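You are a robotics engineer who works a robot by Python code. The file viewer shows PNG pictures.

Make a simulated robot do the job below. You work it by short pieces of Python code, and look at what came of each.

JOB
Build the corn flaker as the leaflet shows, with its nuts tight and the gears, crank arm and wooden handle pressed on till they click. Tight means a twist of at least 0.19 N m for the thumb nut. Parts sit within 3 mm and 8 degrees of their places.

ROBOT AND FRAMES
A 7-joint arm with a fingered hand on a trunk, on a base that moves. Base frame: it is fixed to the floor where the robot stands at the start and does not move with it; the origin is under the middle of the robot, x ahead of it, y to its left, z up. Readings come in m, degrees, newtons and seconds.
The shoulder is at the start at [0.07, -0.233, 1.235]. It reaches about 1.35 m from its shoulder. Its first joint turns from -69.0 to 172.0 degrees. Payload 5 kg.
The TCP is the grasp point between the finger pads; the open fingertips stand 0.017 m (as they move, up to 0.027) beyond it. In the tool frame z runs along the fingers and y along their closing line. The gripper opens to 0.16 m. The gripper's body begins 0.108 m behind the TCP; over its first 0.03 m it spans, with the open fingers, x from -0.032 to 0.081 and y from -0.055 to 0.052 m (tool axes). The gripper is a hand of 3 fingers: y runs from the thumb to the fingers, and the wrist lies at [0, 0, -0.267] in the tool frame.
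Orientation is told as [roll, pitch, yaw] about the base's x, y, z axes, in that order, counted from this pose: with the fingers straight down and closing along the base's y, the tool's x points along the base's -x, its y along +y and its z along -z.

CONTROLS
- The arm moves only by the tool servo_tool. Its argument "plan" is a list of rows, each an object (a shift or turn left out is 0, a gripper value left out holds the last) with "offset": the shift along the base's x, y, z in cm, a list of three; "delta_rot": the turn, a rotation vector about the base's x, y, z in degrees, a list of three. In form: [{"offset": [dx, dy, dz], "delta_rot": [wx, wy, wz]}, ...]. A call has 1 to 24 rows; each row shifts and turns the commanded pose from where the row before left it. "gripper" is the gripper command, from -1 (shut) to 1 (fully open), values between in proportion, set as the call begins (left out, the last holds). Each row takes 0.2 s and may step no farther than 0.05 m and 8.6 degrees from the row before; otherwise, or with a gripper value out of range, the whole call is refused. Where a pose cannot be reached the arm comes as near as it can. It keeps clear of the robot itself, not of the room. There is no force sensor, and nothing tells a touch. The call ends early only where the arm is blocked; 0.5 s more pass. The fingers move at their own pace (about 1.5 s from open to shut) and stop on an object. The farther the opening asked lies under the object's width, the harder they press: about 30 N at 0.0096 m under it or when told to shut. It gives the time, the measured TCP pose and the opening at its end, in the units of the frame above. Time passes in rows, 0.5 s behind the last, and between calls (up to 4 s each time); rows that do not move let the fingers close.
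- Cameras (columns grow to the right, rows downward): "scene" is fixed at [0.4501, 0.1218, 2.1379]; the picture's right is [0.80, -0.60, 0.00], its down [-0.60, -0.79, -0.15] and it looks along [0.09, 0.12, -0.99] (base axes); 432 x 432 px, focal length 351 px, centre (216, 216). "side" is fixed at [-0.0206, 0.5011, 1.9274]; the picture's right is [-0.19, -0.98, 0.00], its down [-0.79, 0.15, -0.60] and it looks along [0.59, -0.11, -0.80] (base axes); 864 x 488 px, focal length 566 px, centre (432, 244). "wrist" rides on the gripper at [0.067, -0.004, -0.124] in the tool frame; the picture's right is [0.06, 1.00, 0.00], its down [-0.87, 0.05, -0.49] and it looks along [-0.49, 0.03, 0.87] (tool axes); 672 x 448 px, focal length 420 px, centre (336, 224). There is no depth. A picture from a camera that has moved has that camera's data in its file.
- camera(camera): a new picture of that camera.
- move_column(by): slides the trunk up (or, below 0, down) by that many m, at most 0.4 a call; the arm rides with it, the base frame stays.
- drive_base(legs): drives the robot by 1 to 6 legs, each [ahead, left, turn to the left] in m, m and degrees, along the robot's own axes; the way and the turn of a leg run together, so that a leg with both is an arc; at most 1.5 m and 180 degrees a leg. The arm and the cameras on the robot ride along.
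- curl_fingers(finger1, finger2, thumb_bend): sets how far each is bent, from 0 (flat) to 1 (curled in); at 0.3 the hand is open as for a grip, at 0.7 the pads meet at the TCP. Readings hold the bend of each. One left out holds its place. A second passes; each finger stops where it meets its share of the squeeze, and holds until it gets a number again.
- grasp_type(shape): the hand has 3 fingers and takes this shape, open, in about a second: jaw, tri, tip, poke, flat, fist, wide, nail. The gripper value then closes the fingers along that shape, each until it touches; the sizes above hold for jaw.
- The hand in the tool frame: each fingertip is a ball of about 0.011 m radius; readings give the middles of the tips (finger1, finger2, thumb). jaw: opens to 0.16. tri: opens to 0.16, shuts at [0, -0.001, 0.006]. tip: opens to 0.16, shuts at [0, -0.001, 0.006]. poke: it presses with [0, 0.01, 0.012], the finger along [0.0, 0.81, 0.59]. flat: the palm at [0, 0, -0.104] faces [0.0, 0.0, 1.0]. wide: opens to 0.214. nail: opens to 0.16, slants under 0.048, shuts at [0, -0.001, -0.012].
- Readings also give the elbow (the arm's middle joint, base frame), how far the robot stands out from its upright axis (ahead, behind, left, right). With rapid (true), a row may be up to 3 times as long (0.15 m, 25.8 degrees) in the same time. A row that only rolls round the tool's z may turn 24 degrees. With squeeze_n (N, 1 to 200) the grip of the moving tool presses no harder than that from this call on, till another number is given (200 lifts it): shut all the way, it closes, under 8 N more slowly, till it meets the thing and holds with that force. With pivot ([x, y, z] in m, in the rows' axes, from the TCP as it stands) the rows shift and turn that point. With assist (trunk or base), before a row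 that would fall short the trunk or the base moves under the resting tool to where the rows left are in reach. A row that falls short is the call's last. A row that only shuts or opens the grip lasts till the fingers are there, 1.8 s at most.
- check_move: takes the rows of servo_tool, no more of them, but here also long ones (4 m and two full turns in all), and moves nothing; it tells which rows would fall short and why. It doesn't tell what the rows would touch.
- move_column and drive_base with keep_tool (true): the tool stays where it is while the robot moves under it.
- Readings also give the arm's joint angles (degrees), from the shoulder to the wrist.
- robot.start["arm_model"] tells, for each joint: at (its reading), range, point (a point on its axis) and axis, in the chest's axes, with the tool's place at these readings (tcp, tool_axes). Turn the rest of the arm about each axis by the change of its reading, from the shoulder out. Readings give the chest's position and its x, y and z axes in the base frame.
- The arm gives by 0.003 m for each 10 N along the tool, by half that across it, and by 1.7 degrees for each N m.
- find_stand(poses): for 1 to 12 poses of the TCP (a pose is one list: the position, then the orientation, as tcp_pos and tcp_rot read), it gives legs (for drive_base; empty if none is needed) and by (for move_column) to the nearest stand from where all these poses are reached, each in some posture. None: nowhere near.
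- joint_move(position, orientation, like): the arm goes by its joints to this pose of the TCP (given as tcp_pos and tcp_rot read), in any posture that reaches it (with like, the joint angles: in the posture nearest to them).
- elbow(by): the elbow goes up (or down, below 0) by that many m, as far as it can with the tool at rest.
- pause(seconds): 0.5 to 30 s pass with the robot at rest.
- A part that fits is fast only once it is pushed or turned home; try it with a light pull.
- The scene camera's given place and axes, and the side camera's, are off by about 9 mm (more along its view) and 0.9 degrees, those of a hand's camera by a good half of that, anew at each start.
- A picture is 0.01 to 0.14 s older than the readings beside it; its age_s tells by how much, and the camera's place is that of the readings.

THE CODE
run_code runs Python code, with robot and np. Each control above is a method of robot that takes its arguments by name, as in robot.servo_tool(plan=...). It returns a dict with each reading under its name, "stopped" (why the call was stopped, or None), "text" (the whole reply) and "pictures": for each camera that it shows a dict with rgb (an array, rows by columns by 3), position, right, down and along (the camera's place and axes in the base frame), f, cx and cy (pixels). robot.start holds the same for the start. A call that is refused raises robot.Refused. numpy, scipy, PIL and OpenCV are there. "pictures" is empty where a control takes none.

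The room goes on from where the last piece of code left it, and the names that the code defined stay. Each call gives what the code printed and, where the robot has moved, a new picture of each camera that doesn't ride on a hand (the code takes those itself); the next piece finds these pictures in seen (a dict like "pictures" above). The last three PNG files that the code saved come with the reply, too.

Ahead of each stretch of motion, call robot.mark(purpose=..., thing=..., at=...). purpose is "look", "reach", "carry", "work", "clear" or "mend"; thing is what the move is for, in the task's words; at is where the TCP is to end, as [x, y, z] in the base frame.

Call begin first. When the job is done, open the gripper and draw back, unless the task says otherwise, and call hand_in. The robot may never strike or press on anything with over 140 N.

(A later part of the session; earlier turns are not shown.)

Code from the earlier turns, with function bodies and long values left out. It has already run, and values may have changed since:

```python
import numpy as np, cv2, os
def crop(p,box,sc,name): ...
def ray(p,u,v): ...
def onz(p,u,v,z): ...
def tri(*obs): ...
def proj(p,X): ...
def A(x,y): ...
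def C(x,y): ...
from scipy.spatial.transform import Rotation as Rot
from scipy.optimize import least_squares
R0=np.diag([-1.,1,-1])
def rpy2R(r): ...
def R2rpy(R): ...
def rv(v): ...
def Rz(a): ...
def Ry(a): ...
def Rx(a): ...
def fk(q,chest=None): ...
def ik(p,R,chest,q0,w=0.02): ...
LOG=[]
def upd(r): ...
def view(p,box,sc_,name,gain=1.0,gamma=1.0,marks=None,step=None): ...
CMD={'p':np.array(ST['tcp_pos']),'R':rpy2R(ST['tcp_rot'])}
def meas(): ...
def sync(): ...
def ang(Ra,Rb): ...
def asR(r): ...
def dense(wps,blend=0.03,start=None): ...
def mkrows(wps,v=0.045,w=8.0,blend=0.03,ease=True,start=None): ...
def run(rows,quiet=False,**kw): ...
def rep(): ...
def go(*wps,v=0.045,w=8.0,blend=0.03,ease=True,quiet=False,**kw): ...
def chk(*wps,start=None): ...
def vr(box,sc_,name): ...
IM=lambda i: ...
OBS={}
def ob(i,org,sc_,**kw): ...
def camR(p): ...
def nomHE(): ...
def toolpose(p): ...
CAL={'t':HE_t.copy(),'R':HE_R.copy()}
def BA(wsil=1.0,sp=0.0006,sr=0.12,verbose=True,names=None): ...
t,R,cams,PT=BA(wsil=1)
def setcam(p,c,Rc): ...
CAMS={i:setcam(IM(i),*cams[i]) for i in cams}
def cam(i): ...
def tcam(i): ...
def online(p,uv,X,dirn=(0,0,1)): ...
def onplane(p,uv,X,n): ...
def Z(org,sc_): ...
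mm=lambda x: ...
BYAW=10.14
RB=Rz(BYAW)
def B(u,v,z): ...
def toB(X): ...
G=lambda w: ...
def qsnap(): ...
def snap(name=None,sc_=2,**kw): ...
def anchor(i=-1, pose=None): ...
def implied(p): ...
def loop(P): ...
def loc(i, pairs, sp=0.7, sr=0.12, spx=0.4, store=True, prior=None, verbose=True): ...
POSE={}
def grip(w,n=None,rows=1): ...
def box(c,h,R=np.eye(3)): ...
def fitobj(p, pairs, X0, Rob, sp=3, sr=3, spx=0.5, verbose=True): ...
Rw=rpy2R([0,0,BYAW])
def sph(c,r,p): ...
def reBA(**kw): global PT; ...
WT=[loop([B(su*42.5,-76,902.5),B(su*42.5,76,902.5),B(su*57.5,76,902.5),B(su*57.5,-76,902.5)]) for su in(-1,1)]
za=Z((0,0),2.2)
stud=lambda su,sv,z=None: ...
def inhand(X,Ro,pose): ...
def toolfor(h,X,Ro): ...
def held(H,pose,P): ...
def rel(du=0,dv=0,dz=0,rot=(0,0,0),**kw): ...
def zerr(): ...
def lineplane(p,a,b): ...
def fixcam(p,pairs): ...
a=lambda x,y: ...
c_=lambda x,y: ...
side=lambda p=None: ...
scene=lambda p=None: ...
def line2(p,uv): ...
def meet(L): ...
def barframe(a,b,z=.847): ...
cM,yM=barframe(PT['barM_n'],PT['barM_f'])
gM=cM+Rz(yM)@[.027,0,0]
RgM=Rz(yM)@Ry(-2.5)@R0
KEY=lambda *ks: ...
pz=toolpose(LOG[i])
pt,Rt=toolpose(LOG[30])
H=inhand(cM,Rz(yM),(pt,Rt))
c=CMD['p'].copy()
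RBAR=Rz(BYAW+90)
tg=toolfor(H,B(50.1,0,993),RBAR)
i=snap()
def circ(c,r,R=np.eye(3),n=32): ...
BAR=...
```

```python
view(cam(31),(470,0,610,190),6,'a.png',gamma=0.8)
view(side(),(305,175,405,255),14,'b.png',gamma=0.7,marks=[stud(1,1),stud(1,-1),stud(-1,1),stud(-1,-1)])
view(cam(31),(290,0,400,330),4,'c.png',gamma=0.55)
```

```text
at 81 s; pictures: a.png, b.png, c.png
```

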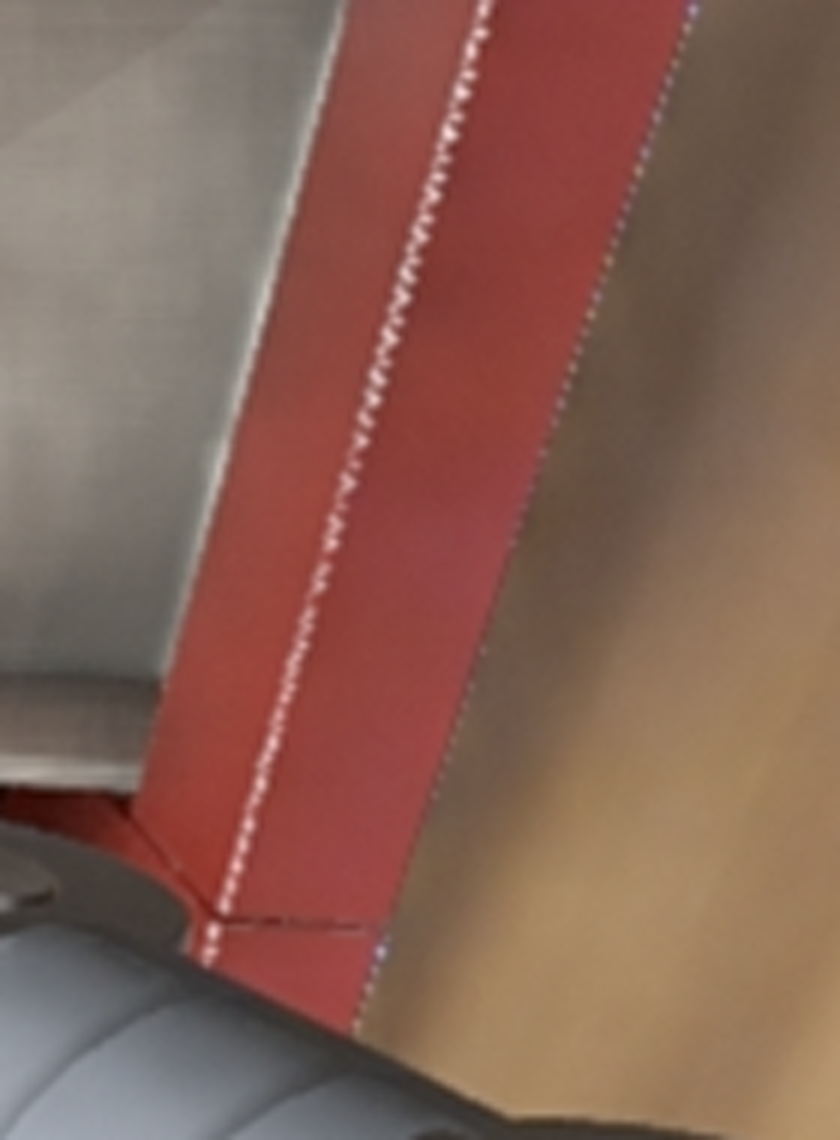

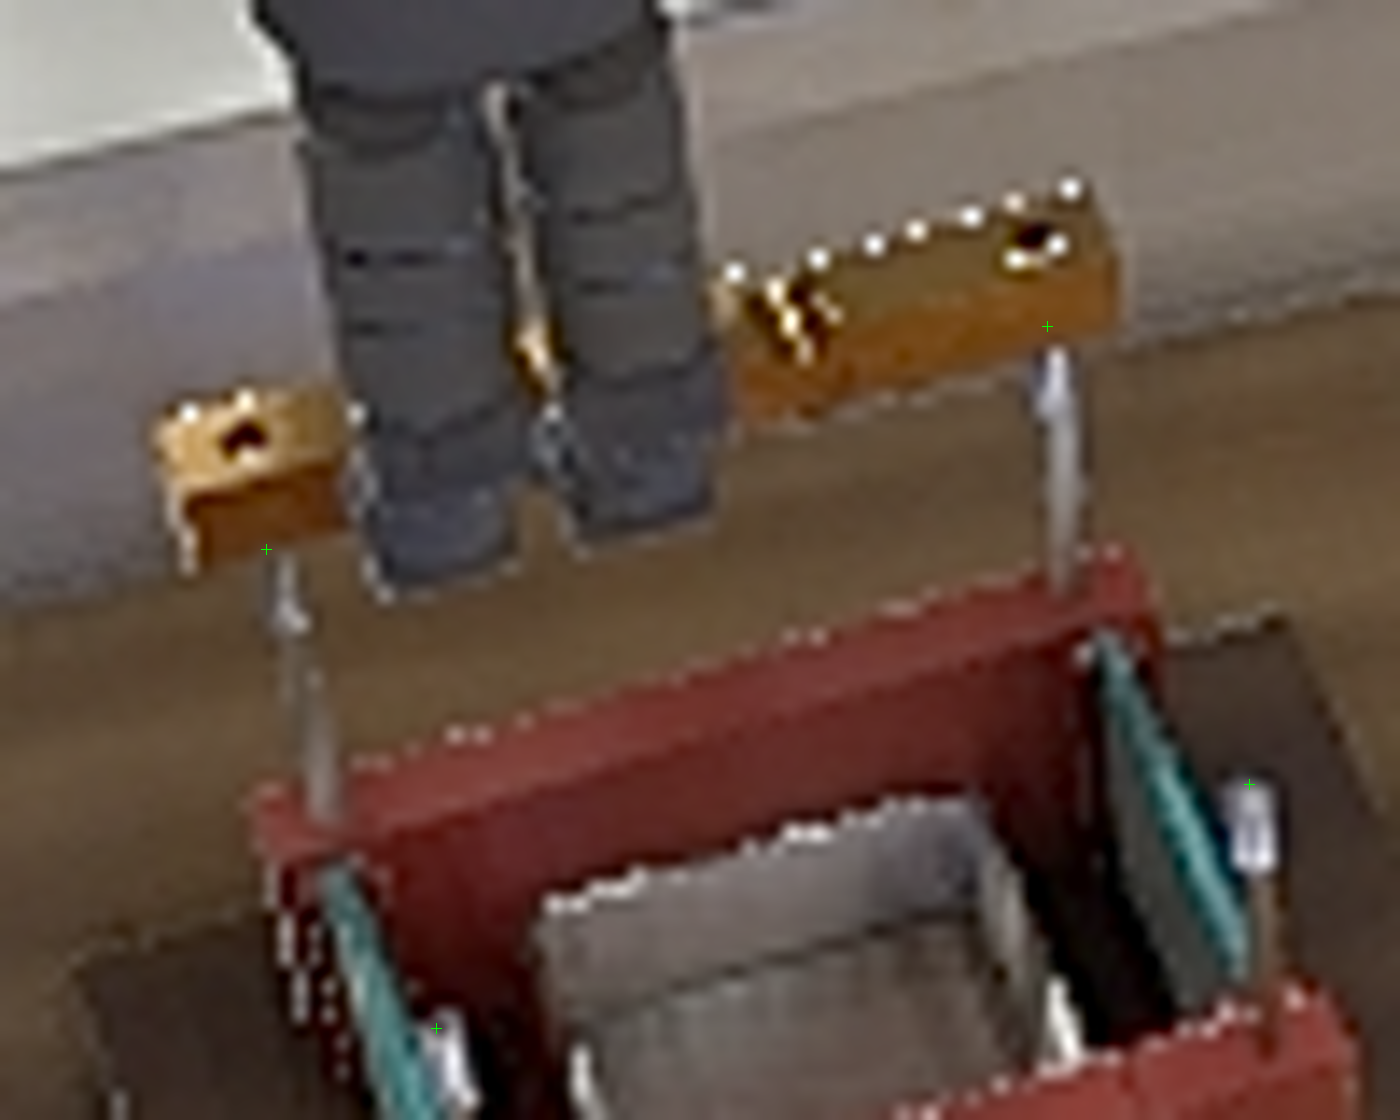

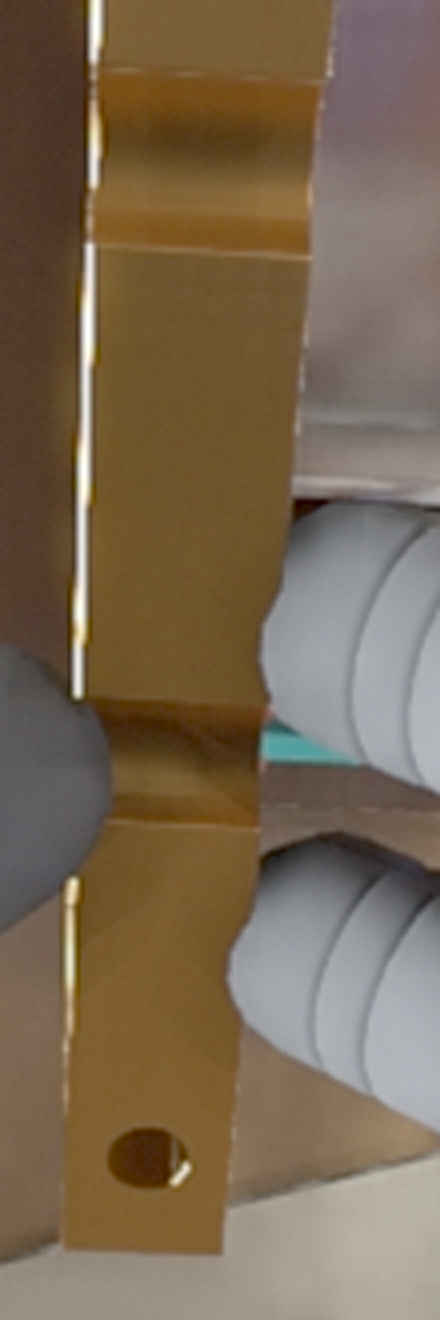

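```python
def resid(p,feats,T=lambda X:X):
    e=[]
    for f_ in feats:
        X=np.array(f_[0],float);uv=np.array(f_[1],float);pp=f_[2] if len(f_)>2 else p
        if X.ndim==1: e+=list(proj(pp,T(X))-uv)
        else:
            a_,b_=proj(pp,T(X[0])),proj(pp,T(X[1]));d=(b_-a_)/np.linalg.norm(b_-a_)
            for w_ in uv.reshape(-1,2): e.append(d[0]*(w_-a_)[1]-d[1]*(w_-a_)[0])
    return np.array(e)
def loc(i,feats,sp=0.7,sr=0.12,spx=0.4,store=True,prior=None,verbose=True):
    p0,Ra=prior if prior is not None else toolpose(IM(i))
    def mk(x):
        Rt=rv(x[3:])@Ra;return setcam(IM(i),p0+x[:3]/1000+Rt@CAL['t'],Rt@CAL['R'])
    x=least_squares(lambda x:np.r_[resid(mk(x),feats)/spx,x[:3]/sp,x[3:]/sr],np.zeros(6),loss='soft_l1',f_scale=2).x
    pt=p0+x[:3]/1000;Rt=rv(x[3:])@Ra
    if verbose: print('loc',i,'corr',np.round(x,2),'res',np.round(resid(mk(x),feats),1))
    if store: CAMS[i]=mk(x);POSE[i]=(pt,Rt)
    return pt,Rt
def fitobj(p,feats,X0,Rob,sp=3,sr=3,spx=0.5,verbose=True):
    # corrections and their priors are in the object's own axes; model points in mm
    def e(x):
        Ro=Rob@rv(x[3:]);return resid(p,feats,lambda X:X0+Rob@x[:3]/1000+Ro@X/1000)
    x=least_squares(lambda x:np.r_[e(x)/spx,x[:3]/sp,x[3:]/sr],np.zeros(6),loss='soft_l1',f_scale=2).x
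    if verbose: print('fit corr',np.round(x,2),'res',np.round(e(x),1))
    return X0+Rob@x[:3]/1000,Rob@rv(x[3:])
LV=lambda u,z,v0=-30,v1=30:[B(u,v0,z),B(u,v1,z)]
LU=lambda v,z,u0=-30,u1=30:[B(u0,v,z),B(u1,v,z)]
zq=Z((470,0),6);zc=Z((290,0),4)
L=lambda z,*xy:[z(*a_) for a_ in xy]
pt,Rt=loc(31,[(LV(-42.6,902.3),L(zq,(486,5),(209,960))),(LV(-57.6,902.4),L(zq,(700,5),(358,1025))),(LU(41.1,902.5,-57,-42),L(zq,(222,919),(385,930))),(LV(-42.3,876.4),L(zq,(348,0),(132,808)))])
NX=lambda x,z=0:[(x,-7,z),(x,7,z)];NY=lambda y,z=0:[(-20,y,z),(60,y,z)]
Xb,Rb=fitobj(cam(31),[((64.4,0,0),zc(149,1158)),((76.7,-7.85,0),zc(61,1249)),((76.7,7.85,0),zc(224,1254)),(NX(-28.6),L(zc,(100,70),(320,78))),(NX(-17),L(zc,(95,247),(310,257))),(NX(17),L(zc,(110,698),(260,706))),(NX(28.6),L(zc,(115,821),(258,828))),(NY(-7.85),L(zc,(86,10),(78,400),(72,690))),(NY(7.85),L(zc,(337,10),(305,400),(238,1100)))],pt+Rt@H[0],Rt@H[1],sp=np.array([1,2,.7]),sr=np.array([1,1,2]))
def barrep(X,Ro): print('holes top',[toB(X+Ro@[x,0,0]).tolist() for x in(-.0644,.0644)],'bottom',[toB(X+Ro@[x,0,-.017]).tolist() for x in(-.0644,.0644)],'rot',np.round(Rot.from_matrix(RB.T@Ro@Rz(-90)).as_rotvec(degrees=True),2))
barrep(Xb,Rb);H=inhand(Xb,Rb,(pt,Rt))
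s14=Z((305,175),14)
print([toB(onz(side(),*s14(*xy),z)) for xy,z in[((243,440),.9927),((1035,243),.9927),((287,612),.958),((1052,395),.958)]])
```

```text
loc 31 corr [ 0.   -0.21 -0.43  0.03 -0.05  0.08] res [ 0.8  0.5 -1.  -0.2  0.2 -0.2 -0.2  0.1]
fit corr [ 0.11 -1.26  0.21 -0.38 -0.17  0.38] res [-0.1 -0.6  0.7 -0.1 -0.3  0.1  1.7  0.5 -0.5 -0.9  0.1  0.3 -0.9 -0.8  0.8  0.8  0.8 -1.1 -1.7 -0.4]
holes top [[52.5, -65.3, 991.7], [52.1, 63.5, 992.9]] bottom [[52.5, -65.1, 974.7], [52.1, 63.7, 975.9]] rot [ 0.55 -0.09  0.16]
[array([ 53. ,  63.8, 992.7]), array([ 47.7, -63.3, 992.7]), array([ 46.6,  63.9, 958. ]), array([ 46.1, -62.9, 958. ])]
at 81 s; pictures: none, as the robot has not moved
```

```python
anchor(pose=(pt,Rt))
go(toolfor(H,B(50.1,0,988.6),RBAR),v=0.003,ease=False)
i=snap()
view(cam(i),(470,0,610,190),6,'a.png',gamma=0.8)
view(cam(i),(290,0,400,330),4,'c.png',gamma=0.55,marks=[held(H,POSE.get(i,toolpose(LOG[i])),P) for P in BAR[1:]])
```

```text
t 81.6 tcp [0.8159 0.5471 0.9884] [0.0, -2.0, 99.6] err mm [-0.4  0.6 -0.5] deg [-0.24 -0.24  0.11] w 0.0116 q [118.8, -3.8, -122.8, 79.0, -58.5, 34.8, -14.8]
snap 32 pose [817.2 546.5 988.4] [-0.02 -2.01 99.63] vs cmd [ 0.9  0.  -0.5] [-0.23 -0.26  0.14]
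at 82 s; pictures: scene, side, a.png, c.png
```

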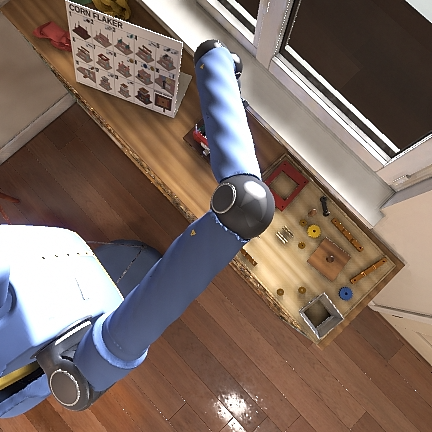

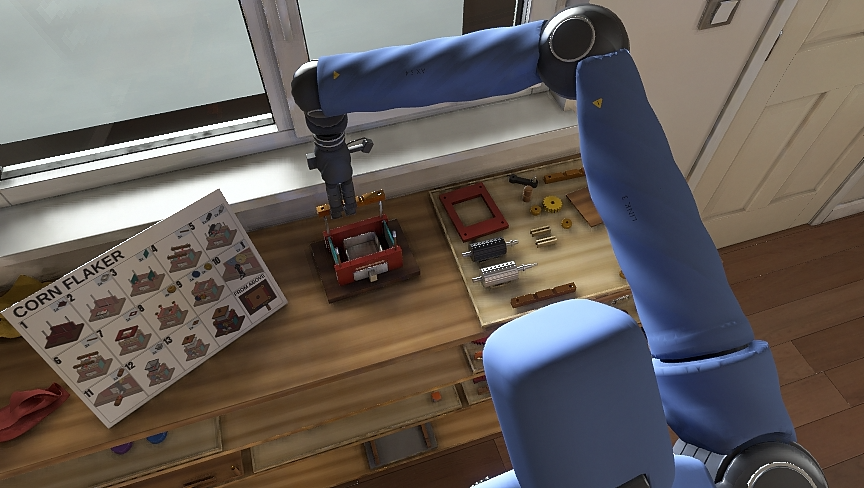

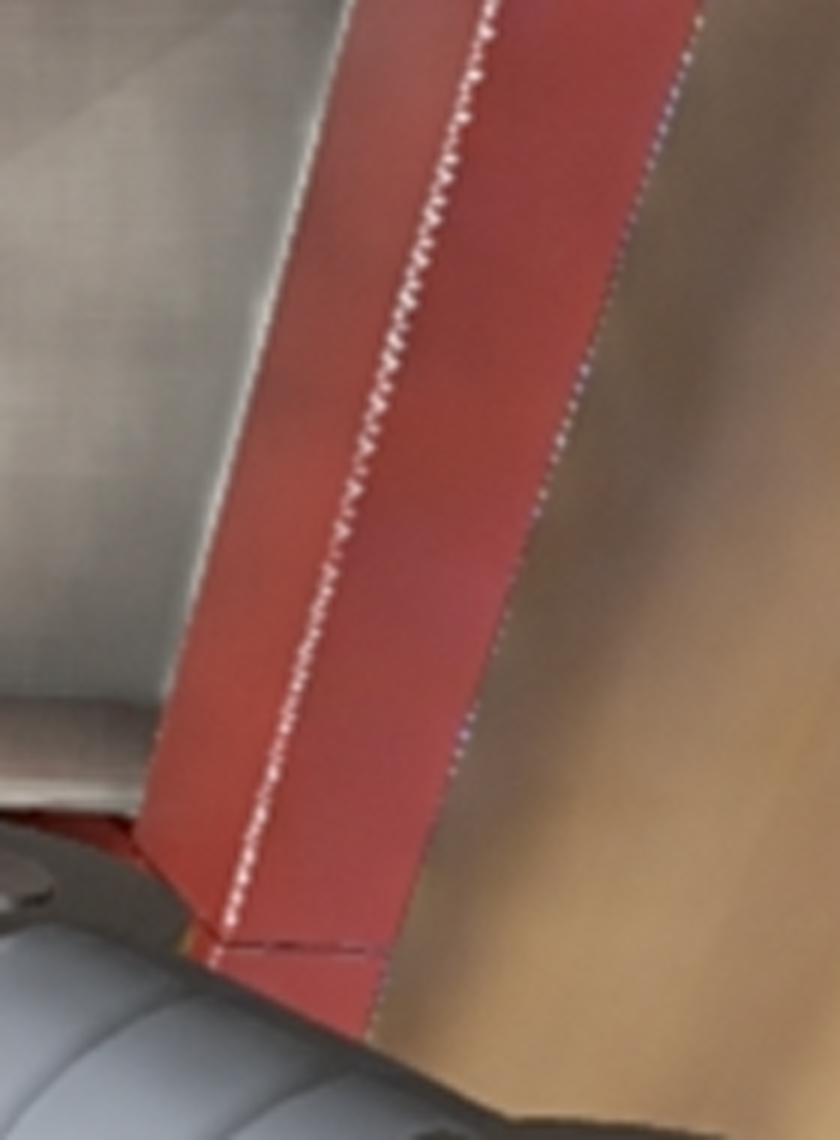

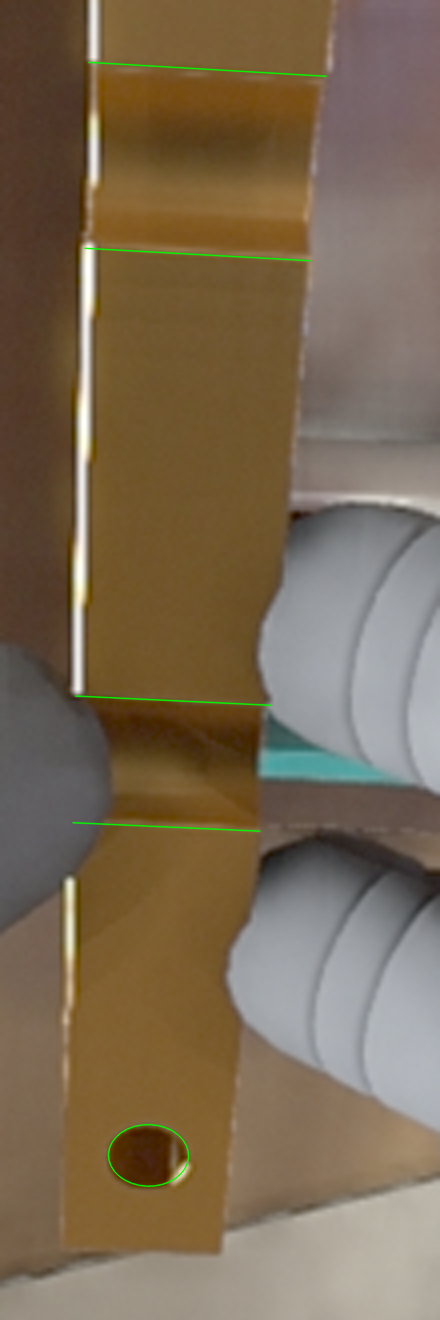

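```python
pt,Rt=loc(32,[(LV(-42.6,902.3),L(zq,(492,5),(214,965))),(LV(-57.6,902.4),L(zq,(706,5),(368,1035))),(LU(41.1,902.5,-57,-42),L(zq,(228,944),(388,953))),(LV(-42.3,876.4),L(zq,(354,0),(134,826)))])
barrep(pt+Rt@H[0],Rt@H[1])
def aim(H,pose,X,Ro):
    # shift (base-of-flaker axes, mm) and turn that bring the held thing to X, Ro
    p1_,R1_=toolfor(H,X,Ro);return (p1_-pose[0])@RB*1000,Rot.from_matrix(RB.T@R1_@pose[1].T@RB).as_rotvec(degrees=True)
d,w=aim(H,(pt,Rt),B(50.1,0,987.2),RBAR);print(d,w)
```

```text
loc 32 corr [-0.45  0.12  0.12  0.05 -0.02  0.07] res [ 0.8  0.9 -0.5 -0.2  0.  -0.  -0.6  0. ]
holes top [[50.9, -64.3, 988.5], [50.4, 64.5, 988.0]] bottom [[51.0, -64.4, 971.5], [50.5, 64.4, 971.0]] rot [-0.23 -0.25  0.21]
[-0.4592 -0.0625 -0.9845] [ 0.2272  0.2458 -0.2103]
at 82 s; pictures: none, as the robot has not moved
```

```python
def est(): return toolpose(qsnap())
def ez(): return (est()[0][2]-CMD['p'][2])*1000
e0=(pt[2]-CMD['p'][2])*1000
rel(-0.6,0,-7,v=0.0035,ease=False);e1=ez();print(e0,e1)
i=snap()
view(side(),(305,175,405,255),14,'b.png',gamma=0.7)
view(cam(i),(290,0,400,330),4,'c.png',gamma=0.55,marks=[held(H,POSE.get(i,toolpose(LOG[i])),P) for P in BAR[1:]])
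```

```text
t 83.0 tcp [0.8157 0.5463 0.9815] [0.1, -2.2, 99.7] err mm [-0.1 -0.1 -0.4] deg [-0.06 -0.11  0.22] w 0.0116 q [118.3, -3.7, -122.7, 79.4, -58.3, 34.1, -14.5]
-0.4154501033674096 -0.6039020761994252
snap 34 pose [816.  546.2 981.3] [ 0.04 -2.14 99.67] vs cmd [ 0.2 -0.1 -0.6] [-0.11 -0.18  0.18]
at 83 s; pictures: scene, side, b.png, c.png
```

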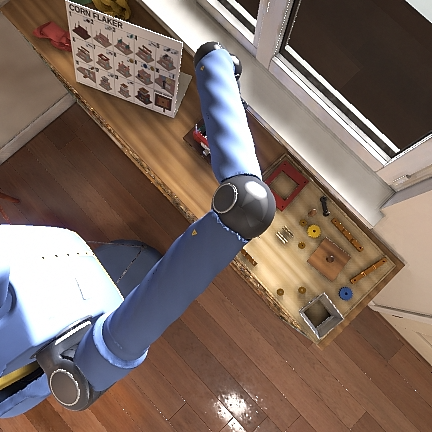

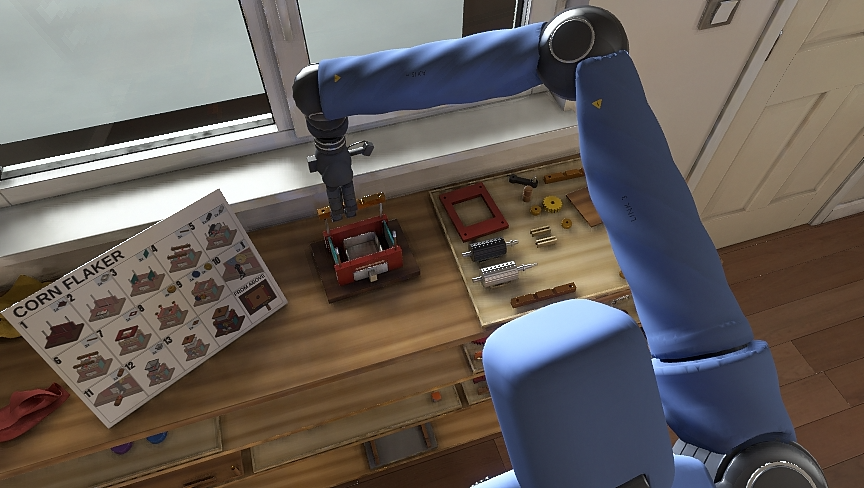

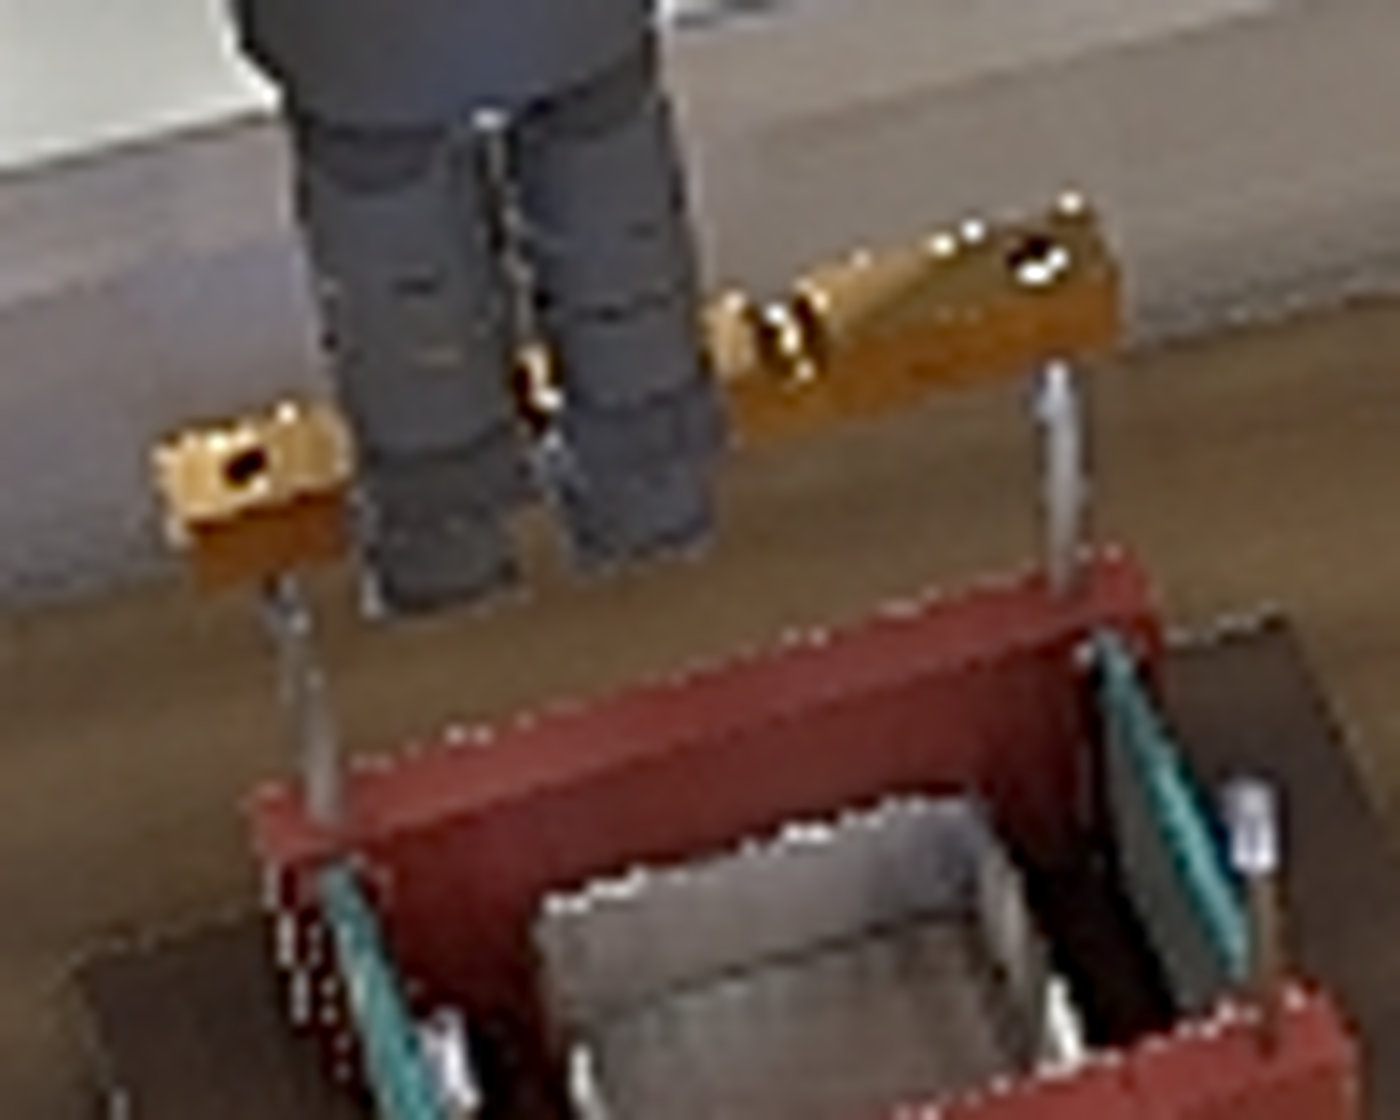

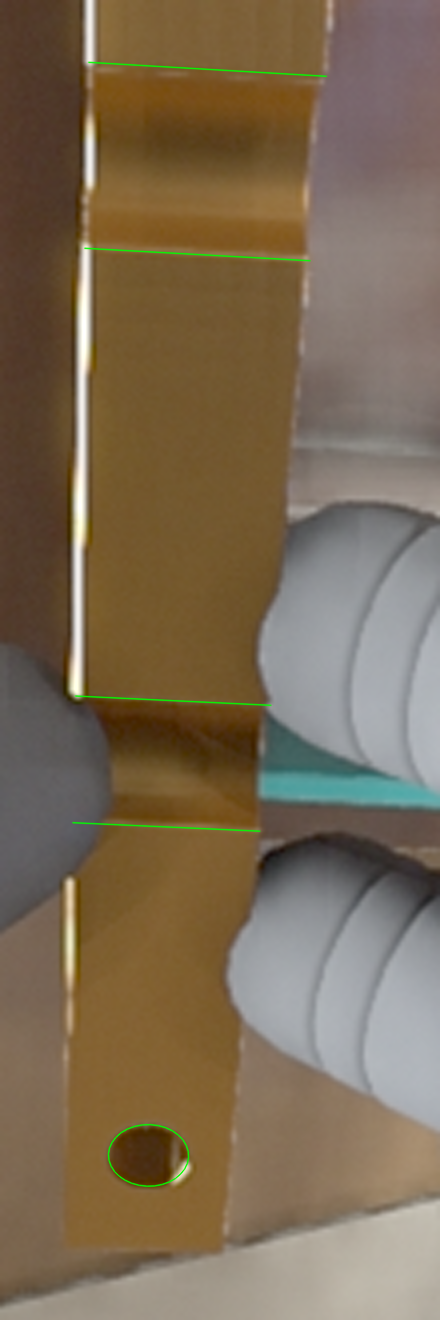

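```python
rel(0,0,-30,v=0.015,ease=False);print(zerr())
if zerr()<2:
    rel(0,0,-31.5,v=0.015)
    i=snap('a.png')
```

```text
t 84.1 tcp [0.815  0.5481 0.951 ] [-0.1, -1.9, 99.7] err mm [-0.8  1.7 -0.9] deg [-0.32 -0.36  0.21] w 0.0116 q [116.3, -3.9, -123.2, 79.5, -57.6, 32.1, -14.1]
-0.9301572655709966
t 85.3 tcp [0.8139 0.546  0.9226] [-0.1, -1.9, 99.7] err mm [-1.9 -0.4  2.2] deg [-0.32 -0.36  0.21] w 0.0119 q [114.2, -4.0, -123.7, 79.4, -56.8, 30.1, -13.9]
snap 35 pose [815.4 545.5 922.3] [-0.1  -1.92 99.69] vs cmd [-0.4 -0.9  1.9] [-0.31 -0.35  0.2 ]
at 85 s; pictures: scene, side, a.png
```

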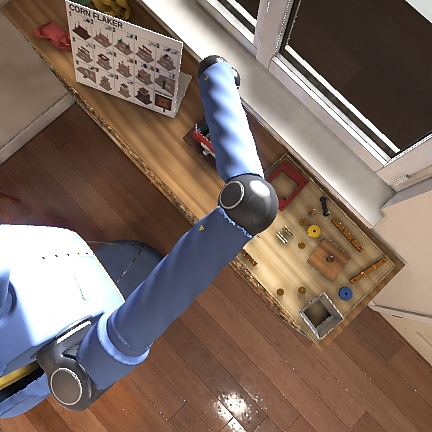

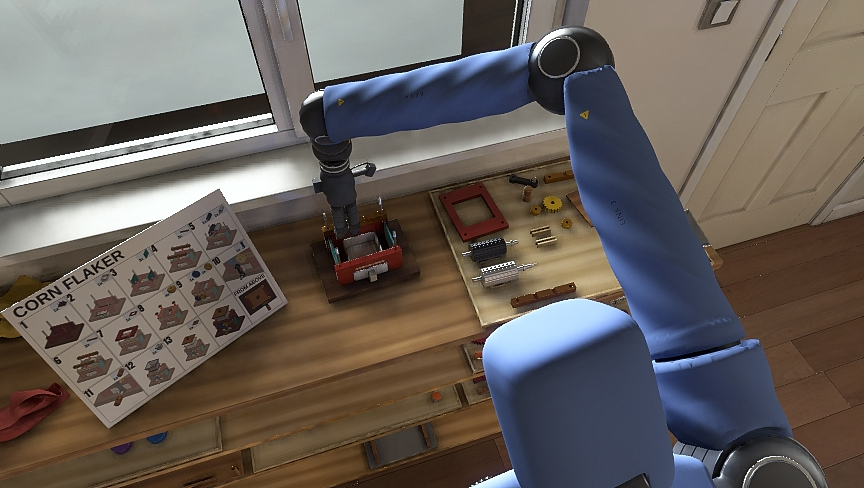

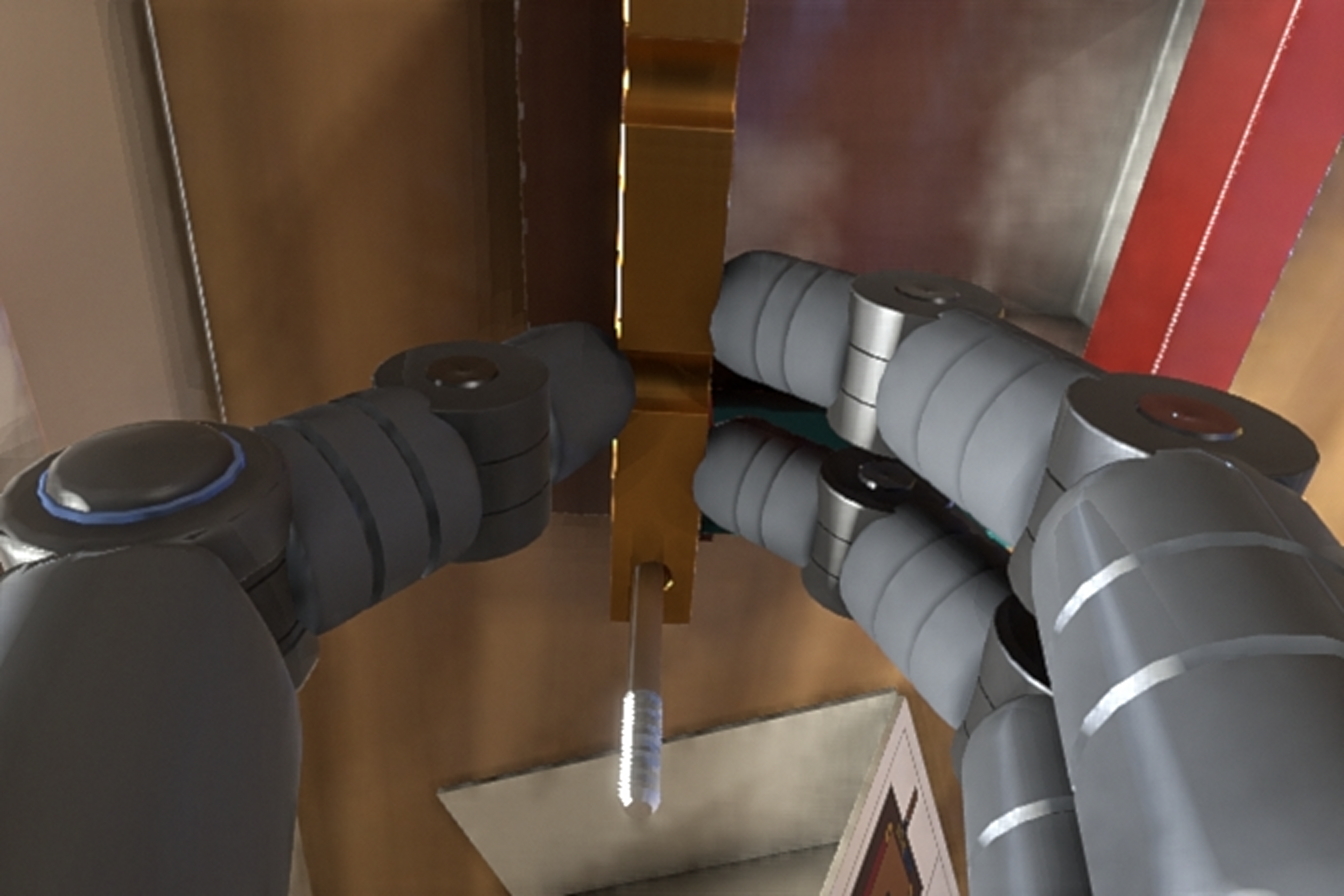

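```python
robot.mark(purpose='clear',thing='bearing bar',at=B(30,0,1010).tolist())
grip(.024)
i=snap();anchor(i)
cB,yB=barframe(PT['barB_r'],PT['barB_l']);print(cB,yB)
gB=cB+Rz(yB)@[-.052,0,0];gB[2]=.8476;RgB=Rz(yB)@Ry(-3)@R0
c=CMD['p'].copy();Rc=CMD['R'].copy()
go((c+[0,0,.075],Rc),(c+[-.01,-.04,.09],Rc),quiet=True,ease=False,blend=0.015)
robot.mark(purpose='reach',thing='bearing bar',at=gB.tolist())
go(([.85,.0,1.0],RgB),(gB+[-.03,-.02,.10],RgB),(gB+[-.004,-.008,.055],RgB),(gB+[0,-.002,.035],RgB))
i=snap()
view(cam(i),(0,0,672,448),2.2,'a.png',marks=KEY('barB_r','barB_l','crH','crPin','hTop','yellow','lid4','barR_n','barR_f')+[np.array([[.9717,-.0729,.977],[.9717,-.0729,.947],[1.0,-.0694,.947]])])
```

```text
t 86.5 tcp [0.8141 0.5466 0.9205] [-0.1, -1.9, 99.8] err mm [-1.7  0.2  0.1] deg [-0.32 -0.36  0.31] w 0.0236 q [114.1, -4.0, -123.7, 79.5, -56.8, 30.0, -14.0]
tips [[15.5, 22.0, 6.1], [-15.2, 22.5, 5.2], [0.1, -23.4, 5.2]] [0.64, 0.64, 0.64]
snap 36 pose [815.1 545.8 920.7] [-0.1  -1.97 99.71] vs cmd [-0.6 -0.6  0.2] [-0.25 -0.35  0.22]
[ 0.9369 -0.0598  0.847 ] 94.26145514785217
t 91.8 tcp [ 0.9392 -0.1152  0.8829] [0.2, -3.4, 94.4] err mm [-1.5 -1.5  0.3] deg [0.38 0.23 0.15] w 0.0239 q [108.4, 37.1, -129.5, 65.9, -68.3, 27.4, -65.5]
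snap 37 pose [ 940.2 -116.   883.1] [ 0.2  -3.32 94.39] vs cmd [-0.6 -2.3  0.5] [0.3  0.22 0.14]
at 92 s; pictures: scene, side, a.png
```

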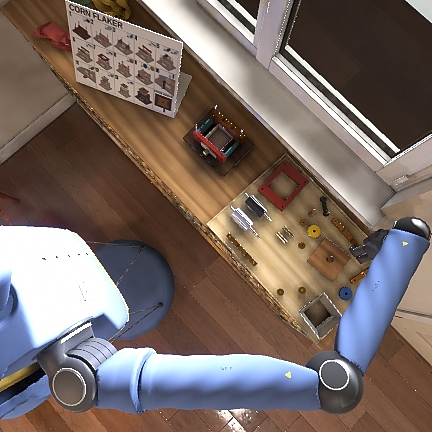

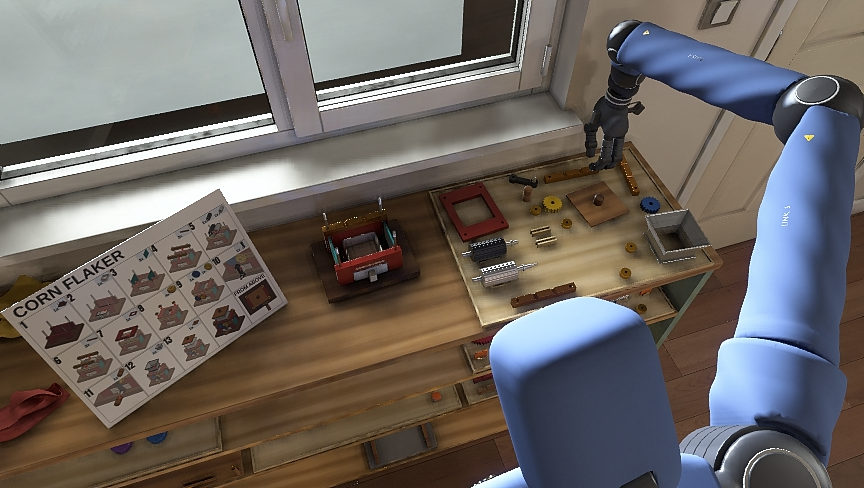

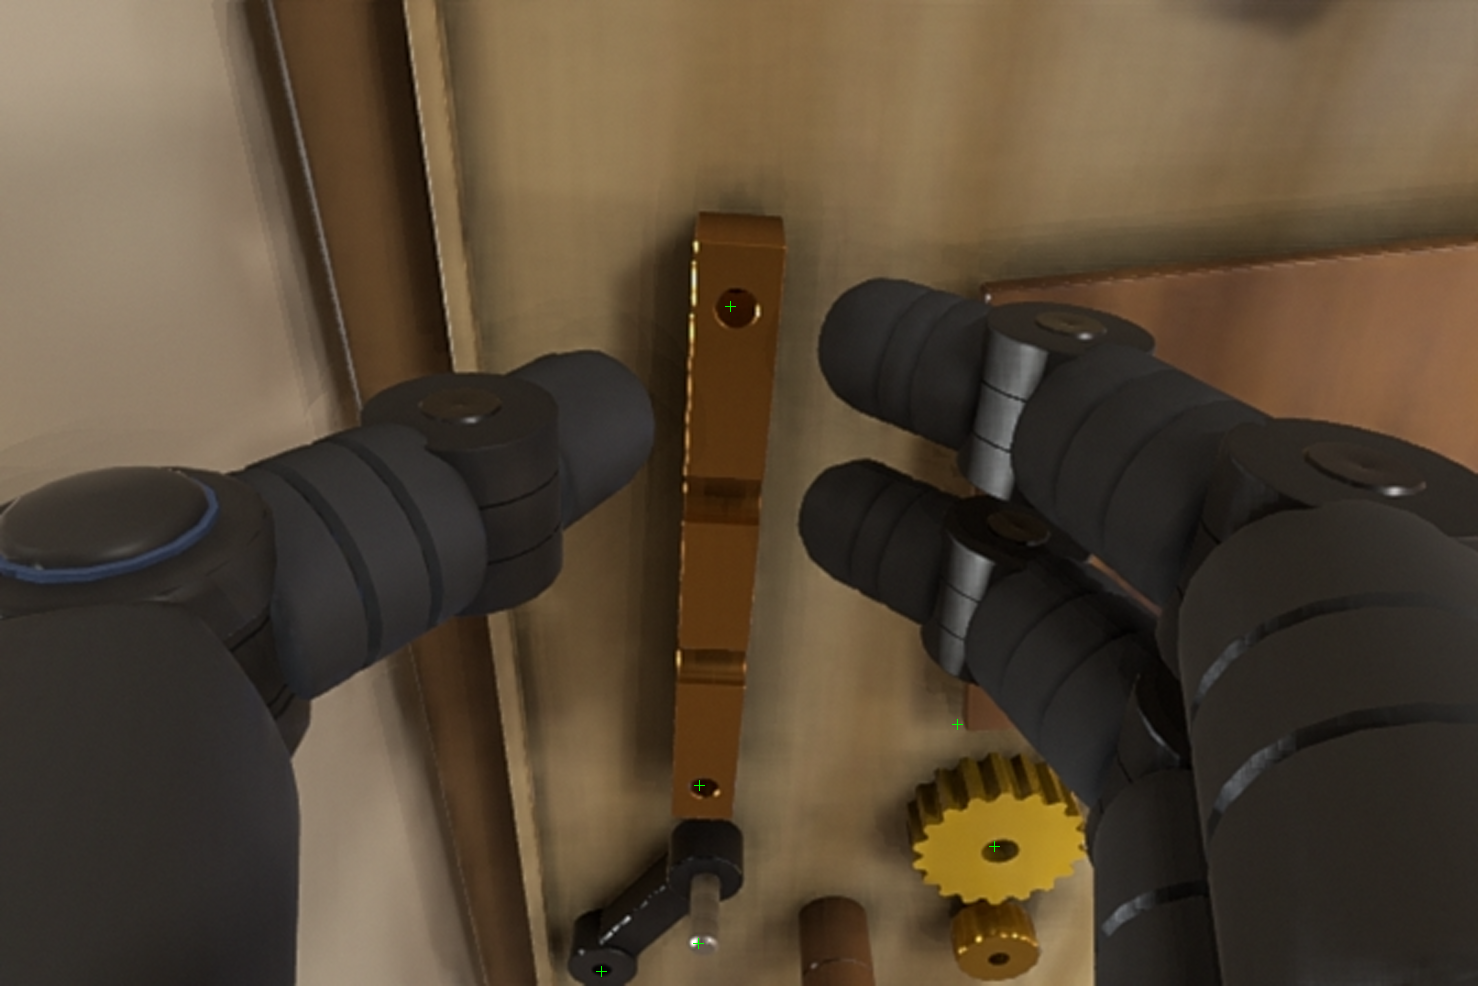

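```python
ob(37,(0,0),2.2,barB_r=(737,308),barB_l=(704,788),yellow=(1000,850),crPin=(704,943),crH=(602,969),nutC=(999,958),lid4=(965,729),lid3=(984,287))
OBS['barB_r'][0]=(100+551/4,200+434/4);OBS['barB_l'][0]=(100+1034/4,200+431/4)
OBS['hTop'].pop(0);OBS['crBoss'].pop(0)
ob(28,(0,0),2.2,plI3=(1457,405))
reBA(sp=0.0007)
pt,Rt=POSE[37]
cB,yB=barframe(PT['barB_r'],PT['barB_l']);print(mm(PT['barB_r']),mm(PT['barB_l']),yB)
e=onz(cam(37),*za(740,244.5),PT['barB_r'][2]);print('bar bottom',online(cam(37),za(740,213.5),e))
gB=cB+Rz(yB)@[-.052,0,0];gB[2]=.8474;RgB=Rz(yB)@Ry(-3)@R0
anchor(pose=(pt,Rt))
go((gB,RgB),v=0.015)
grip(0,30)
i=snap('a.png',2.2)
```

```text
HE corr [-3.6316  0.7055 -0.1288 -0.0326  0.0372 -0.0938 -0.5667  0.7597] sd [0.3343 0.3483 1.0839 0.0674 0.0783 0.0737 0.5331 0.5672] rms 0.281280671393379
0 [-0.44 -0.65 -0.35 -0.01  0.02  0.11]
1 [-0.48 -0.35 -1.43  0.   -0.09  0.02]
10 [ 0.42  0.52 -0.29 -0.01  0.01  0.01]
14 [-0.29  0.19  0.44  0.02  0.09  0.07]
2 [-0.05  0.13 -0.49 -0.07 -0.04  0.01]
23 [-0.37 -0.17 -0.24 -0.12  0.12  0.01]
28 [0.34 0.25 0.33 0.01 0.01 0.06]
37 [ 0.47  0.28 -0.29  0.03 -0.04 -0.  ]
4 [-0.23 -0.32  1.19  0.05  0.03 -0.1 ]
5 [ 0.64  0.13 -0.2  -0.04 -0.04 -0.07]
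8 [-0.2  -0.54  1.2  -0.02  0.1  -0.13]
9 [ 0.49  0.36  0.21  0.03  0.   -0.04]
S [-0.22  0.11  0.03  0.01  0.01  0.02]
[(('barM_n', 4), [-0.8, -0.2]), (('lid2', 5), [-1.1, 0.3]), (('dr_kn', 0), [0.0, -1.0]), (('p1l', 1), [-1.0, -1.3]), (('crPin', 0), [-0.3, -1.2])]
[ 940.9 -123.8  847.2] [931.4   4.4 847. ] 94.2630846836614
bar bottom (array([ 0.942 , -0.1352,  0.8286]), 0.01)
t 93.0 tcp [ 0.94   -0.1106  0.8467] [-0.2, -3.0, 93.9] err mm [-0.   0.9 -0.7] deg [ 0.01 -0.2  -0.37] w 0.0242 q [105.8, 37.4, -128.1, 66.3, -66.8, 24.8, -64.1]
t 93.7 tcp [ 0.9391 -0.1104  0.8493] [-0.1, -2.8, 93.8] err mm [-0.9  1.1  1.9] deg [-0.19 -0.11 -0.47] w 0.0101 q [105.8, 37.3, -128.2, 66.1, -67.0, 25.0, -64.2]
tips [[15.4, 17.5, 7.0], [-15.0, 16.5, 7.3], [0.5, -18.0, 5.1]] [0.66, 0.66, 0.68]
snap 38 pose [ 940.7 -110.9  849. ] [-0.14 -2.81 93.8 ] vs cmd [0.7 0.6 1.6] [-0.18 -0.15 -0.47]
at 94 s; pictures: scene, side, a.png
```

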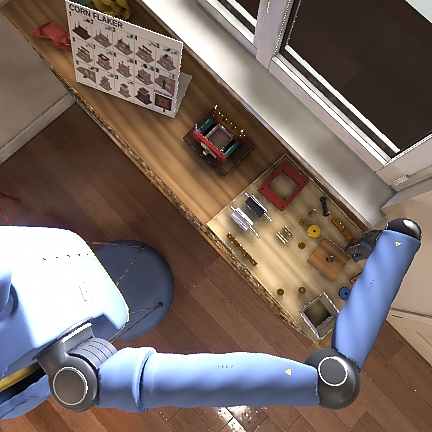

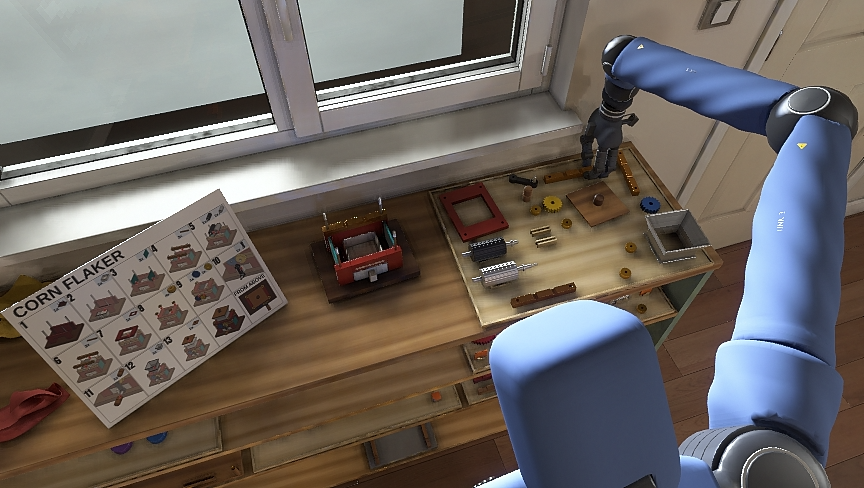

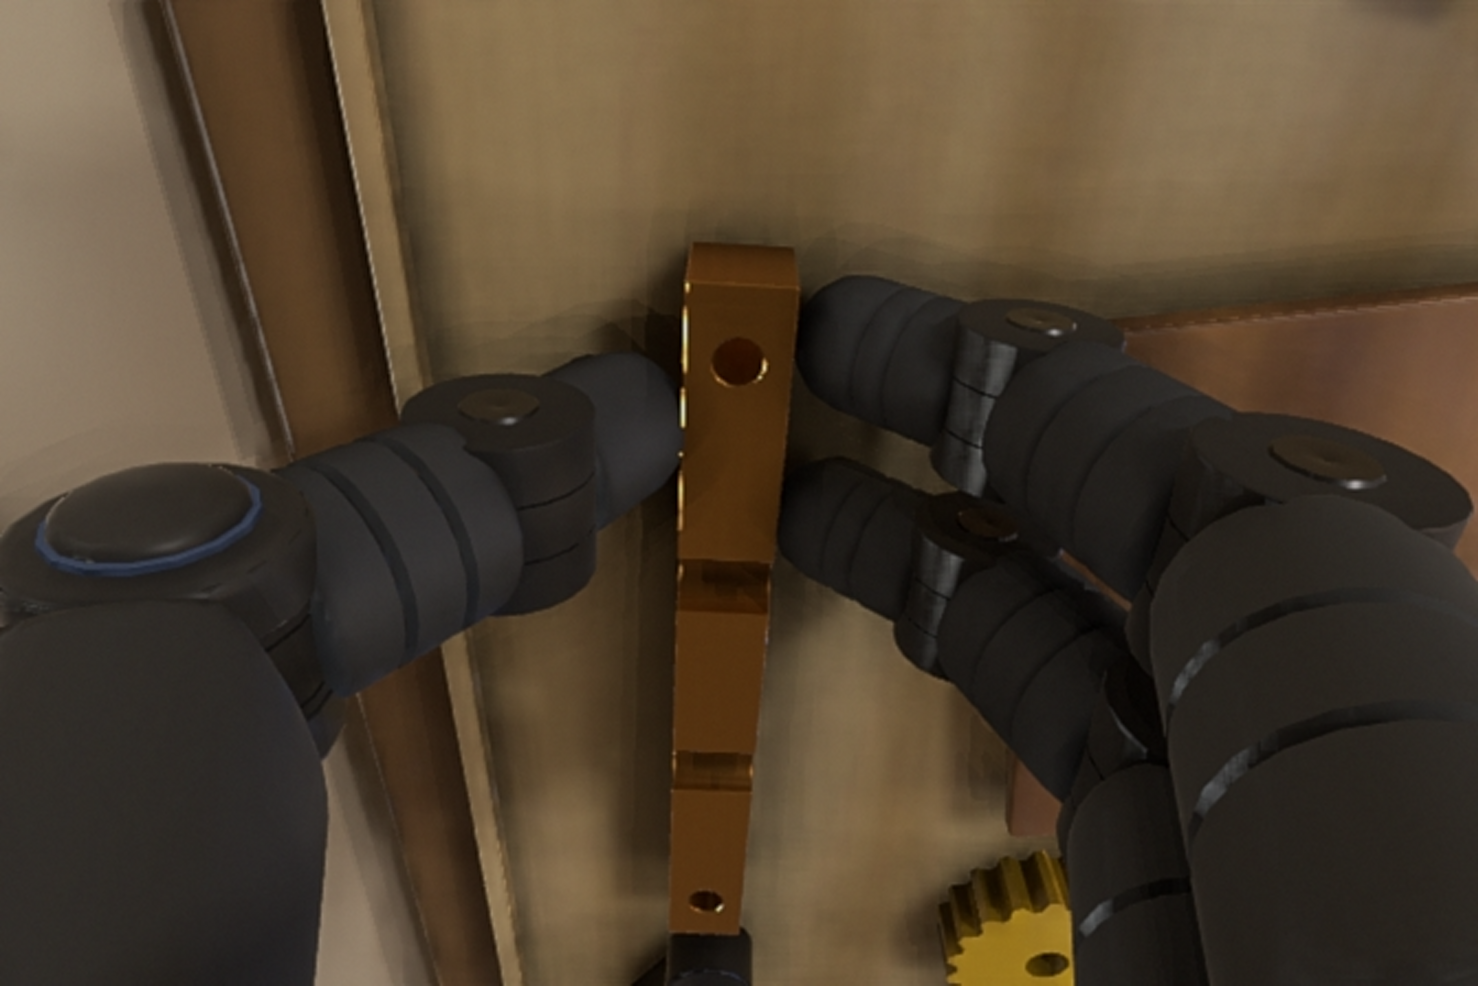

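```python
BH=18.3
pt,Rt=toolpose(LOG[38])
H=inhand(cB,Rz(yB),(pt,Rt));print(mm(H[0]))
c=CMD['p'].copy()
tg=toolfor(H,B(-50.1,0,995),RBAR)
robot.mark(purpose='carry',thing='bearing bar',at=toolfor(H,B(-50.1,0,921),RBAR)[0].tolist())
go((c+[0,-.001,.016],CMD['R']),v=0.008,quiet=True,ease=False)
go((c+[-.005,-.008,.06],CMD['R']),(c+[-.09,0,.11],CMD['R']),(tg[0]+[0.02,-.2,.025],tg[1]),(tg[0]+[0,0,.02],tg[1]),tg,blend=0.025)
i=snap()
view(cam(i),(0,0,672,448),2.2,'a.png',gamma=0.8,marks=WT+[stud(a_,b_) for a_ in(-1,1) for b_ in(-1,1)])
view(cam(i),(280,90,400,448),3.5,'b.png',gamma=0.7)
```

```text
[-51.3   1.1   4.5]
t 98.8 tcp [0.7315 0.4533 0.9985] [-0.2, -2.6, 99.5] err mm [-0.9  1.6  1.5] deg [-0.2  -0.09 -0.18] w 0.0112 q [115.0, 11.4, -109.3, 98.3, -69.9, 22.2, -12.3]
snap 39 pose [732.1 452.9 998.4] [-0.2  -2.57 99.52] vs cmd [-0.3  1.2  1.4] [-0.23 -0.1  -0.16]
at 99 s; pictures: scene, side, a.png, b.png
```

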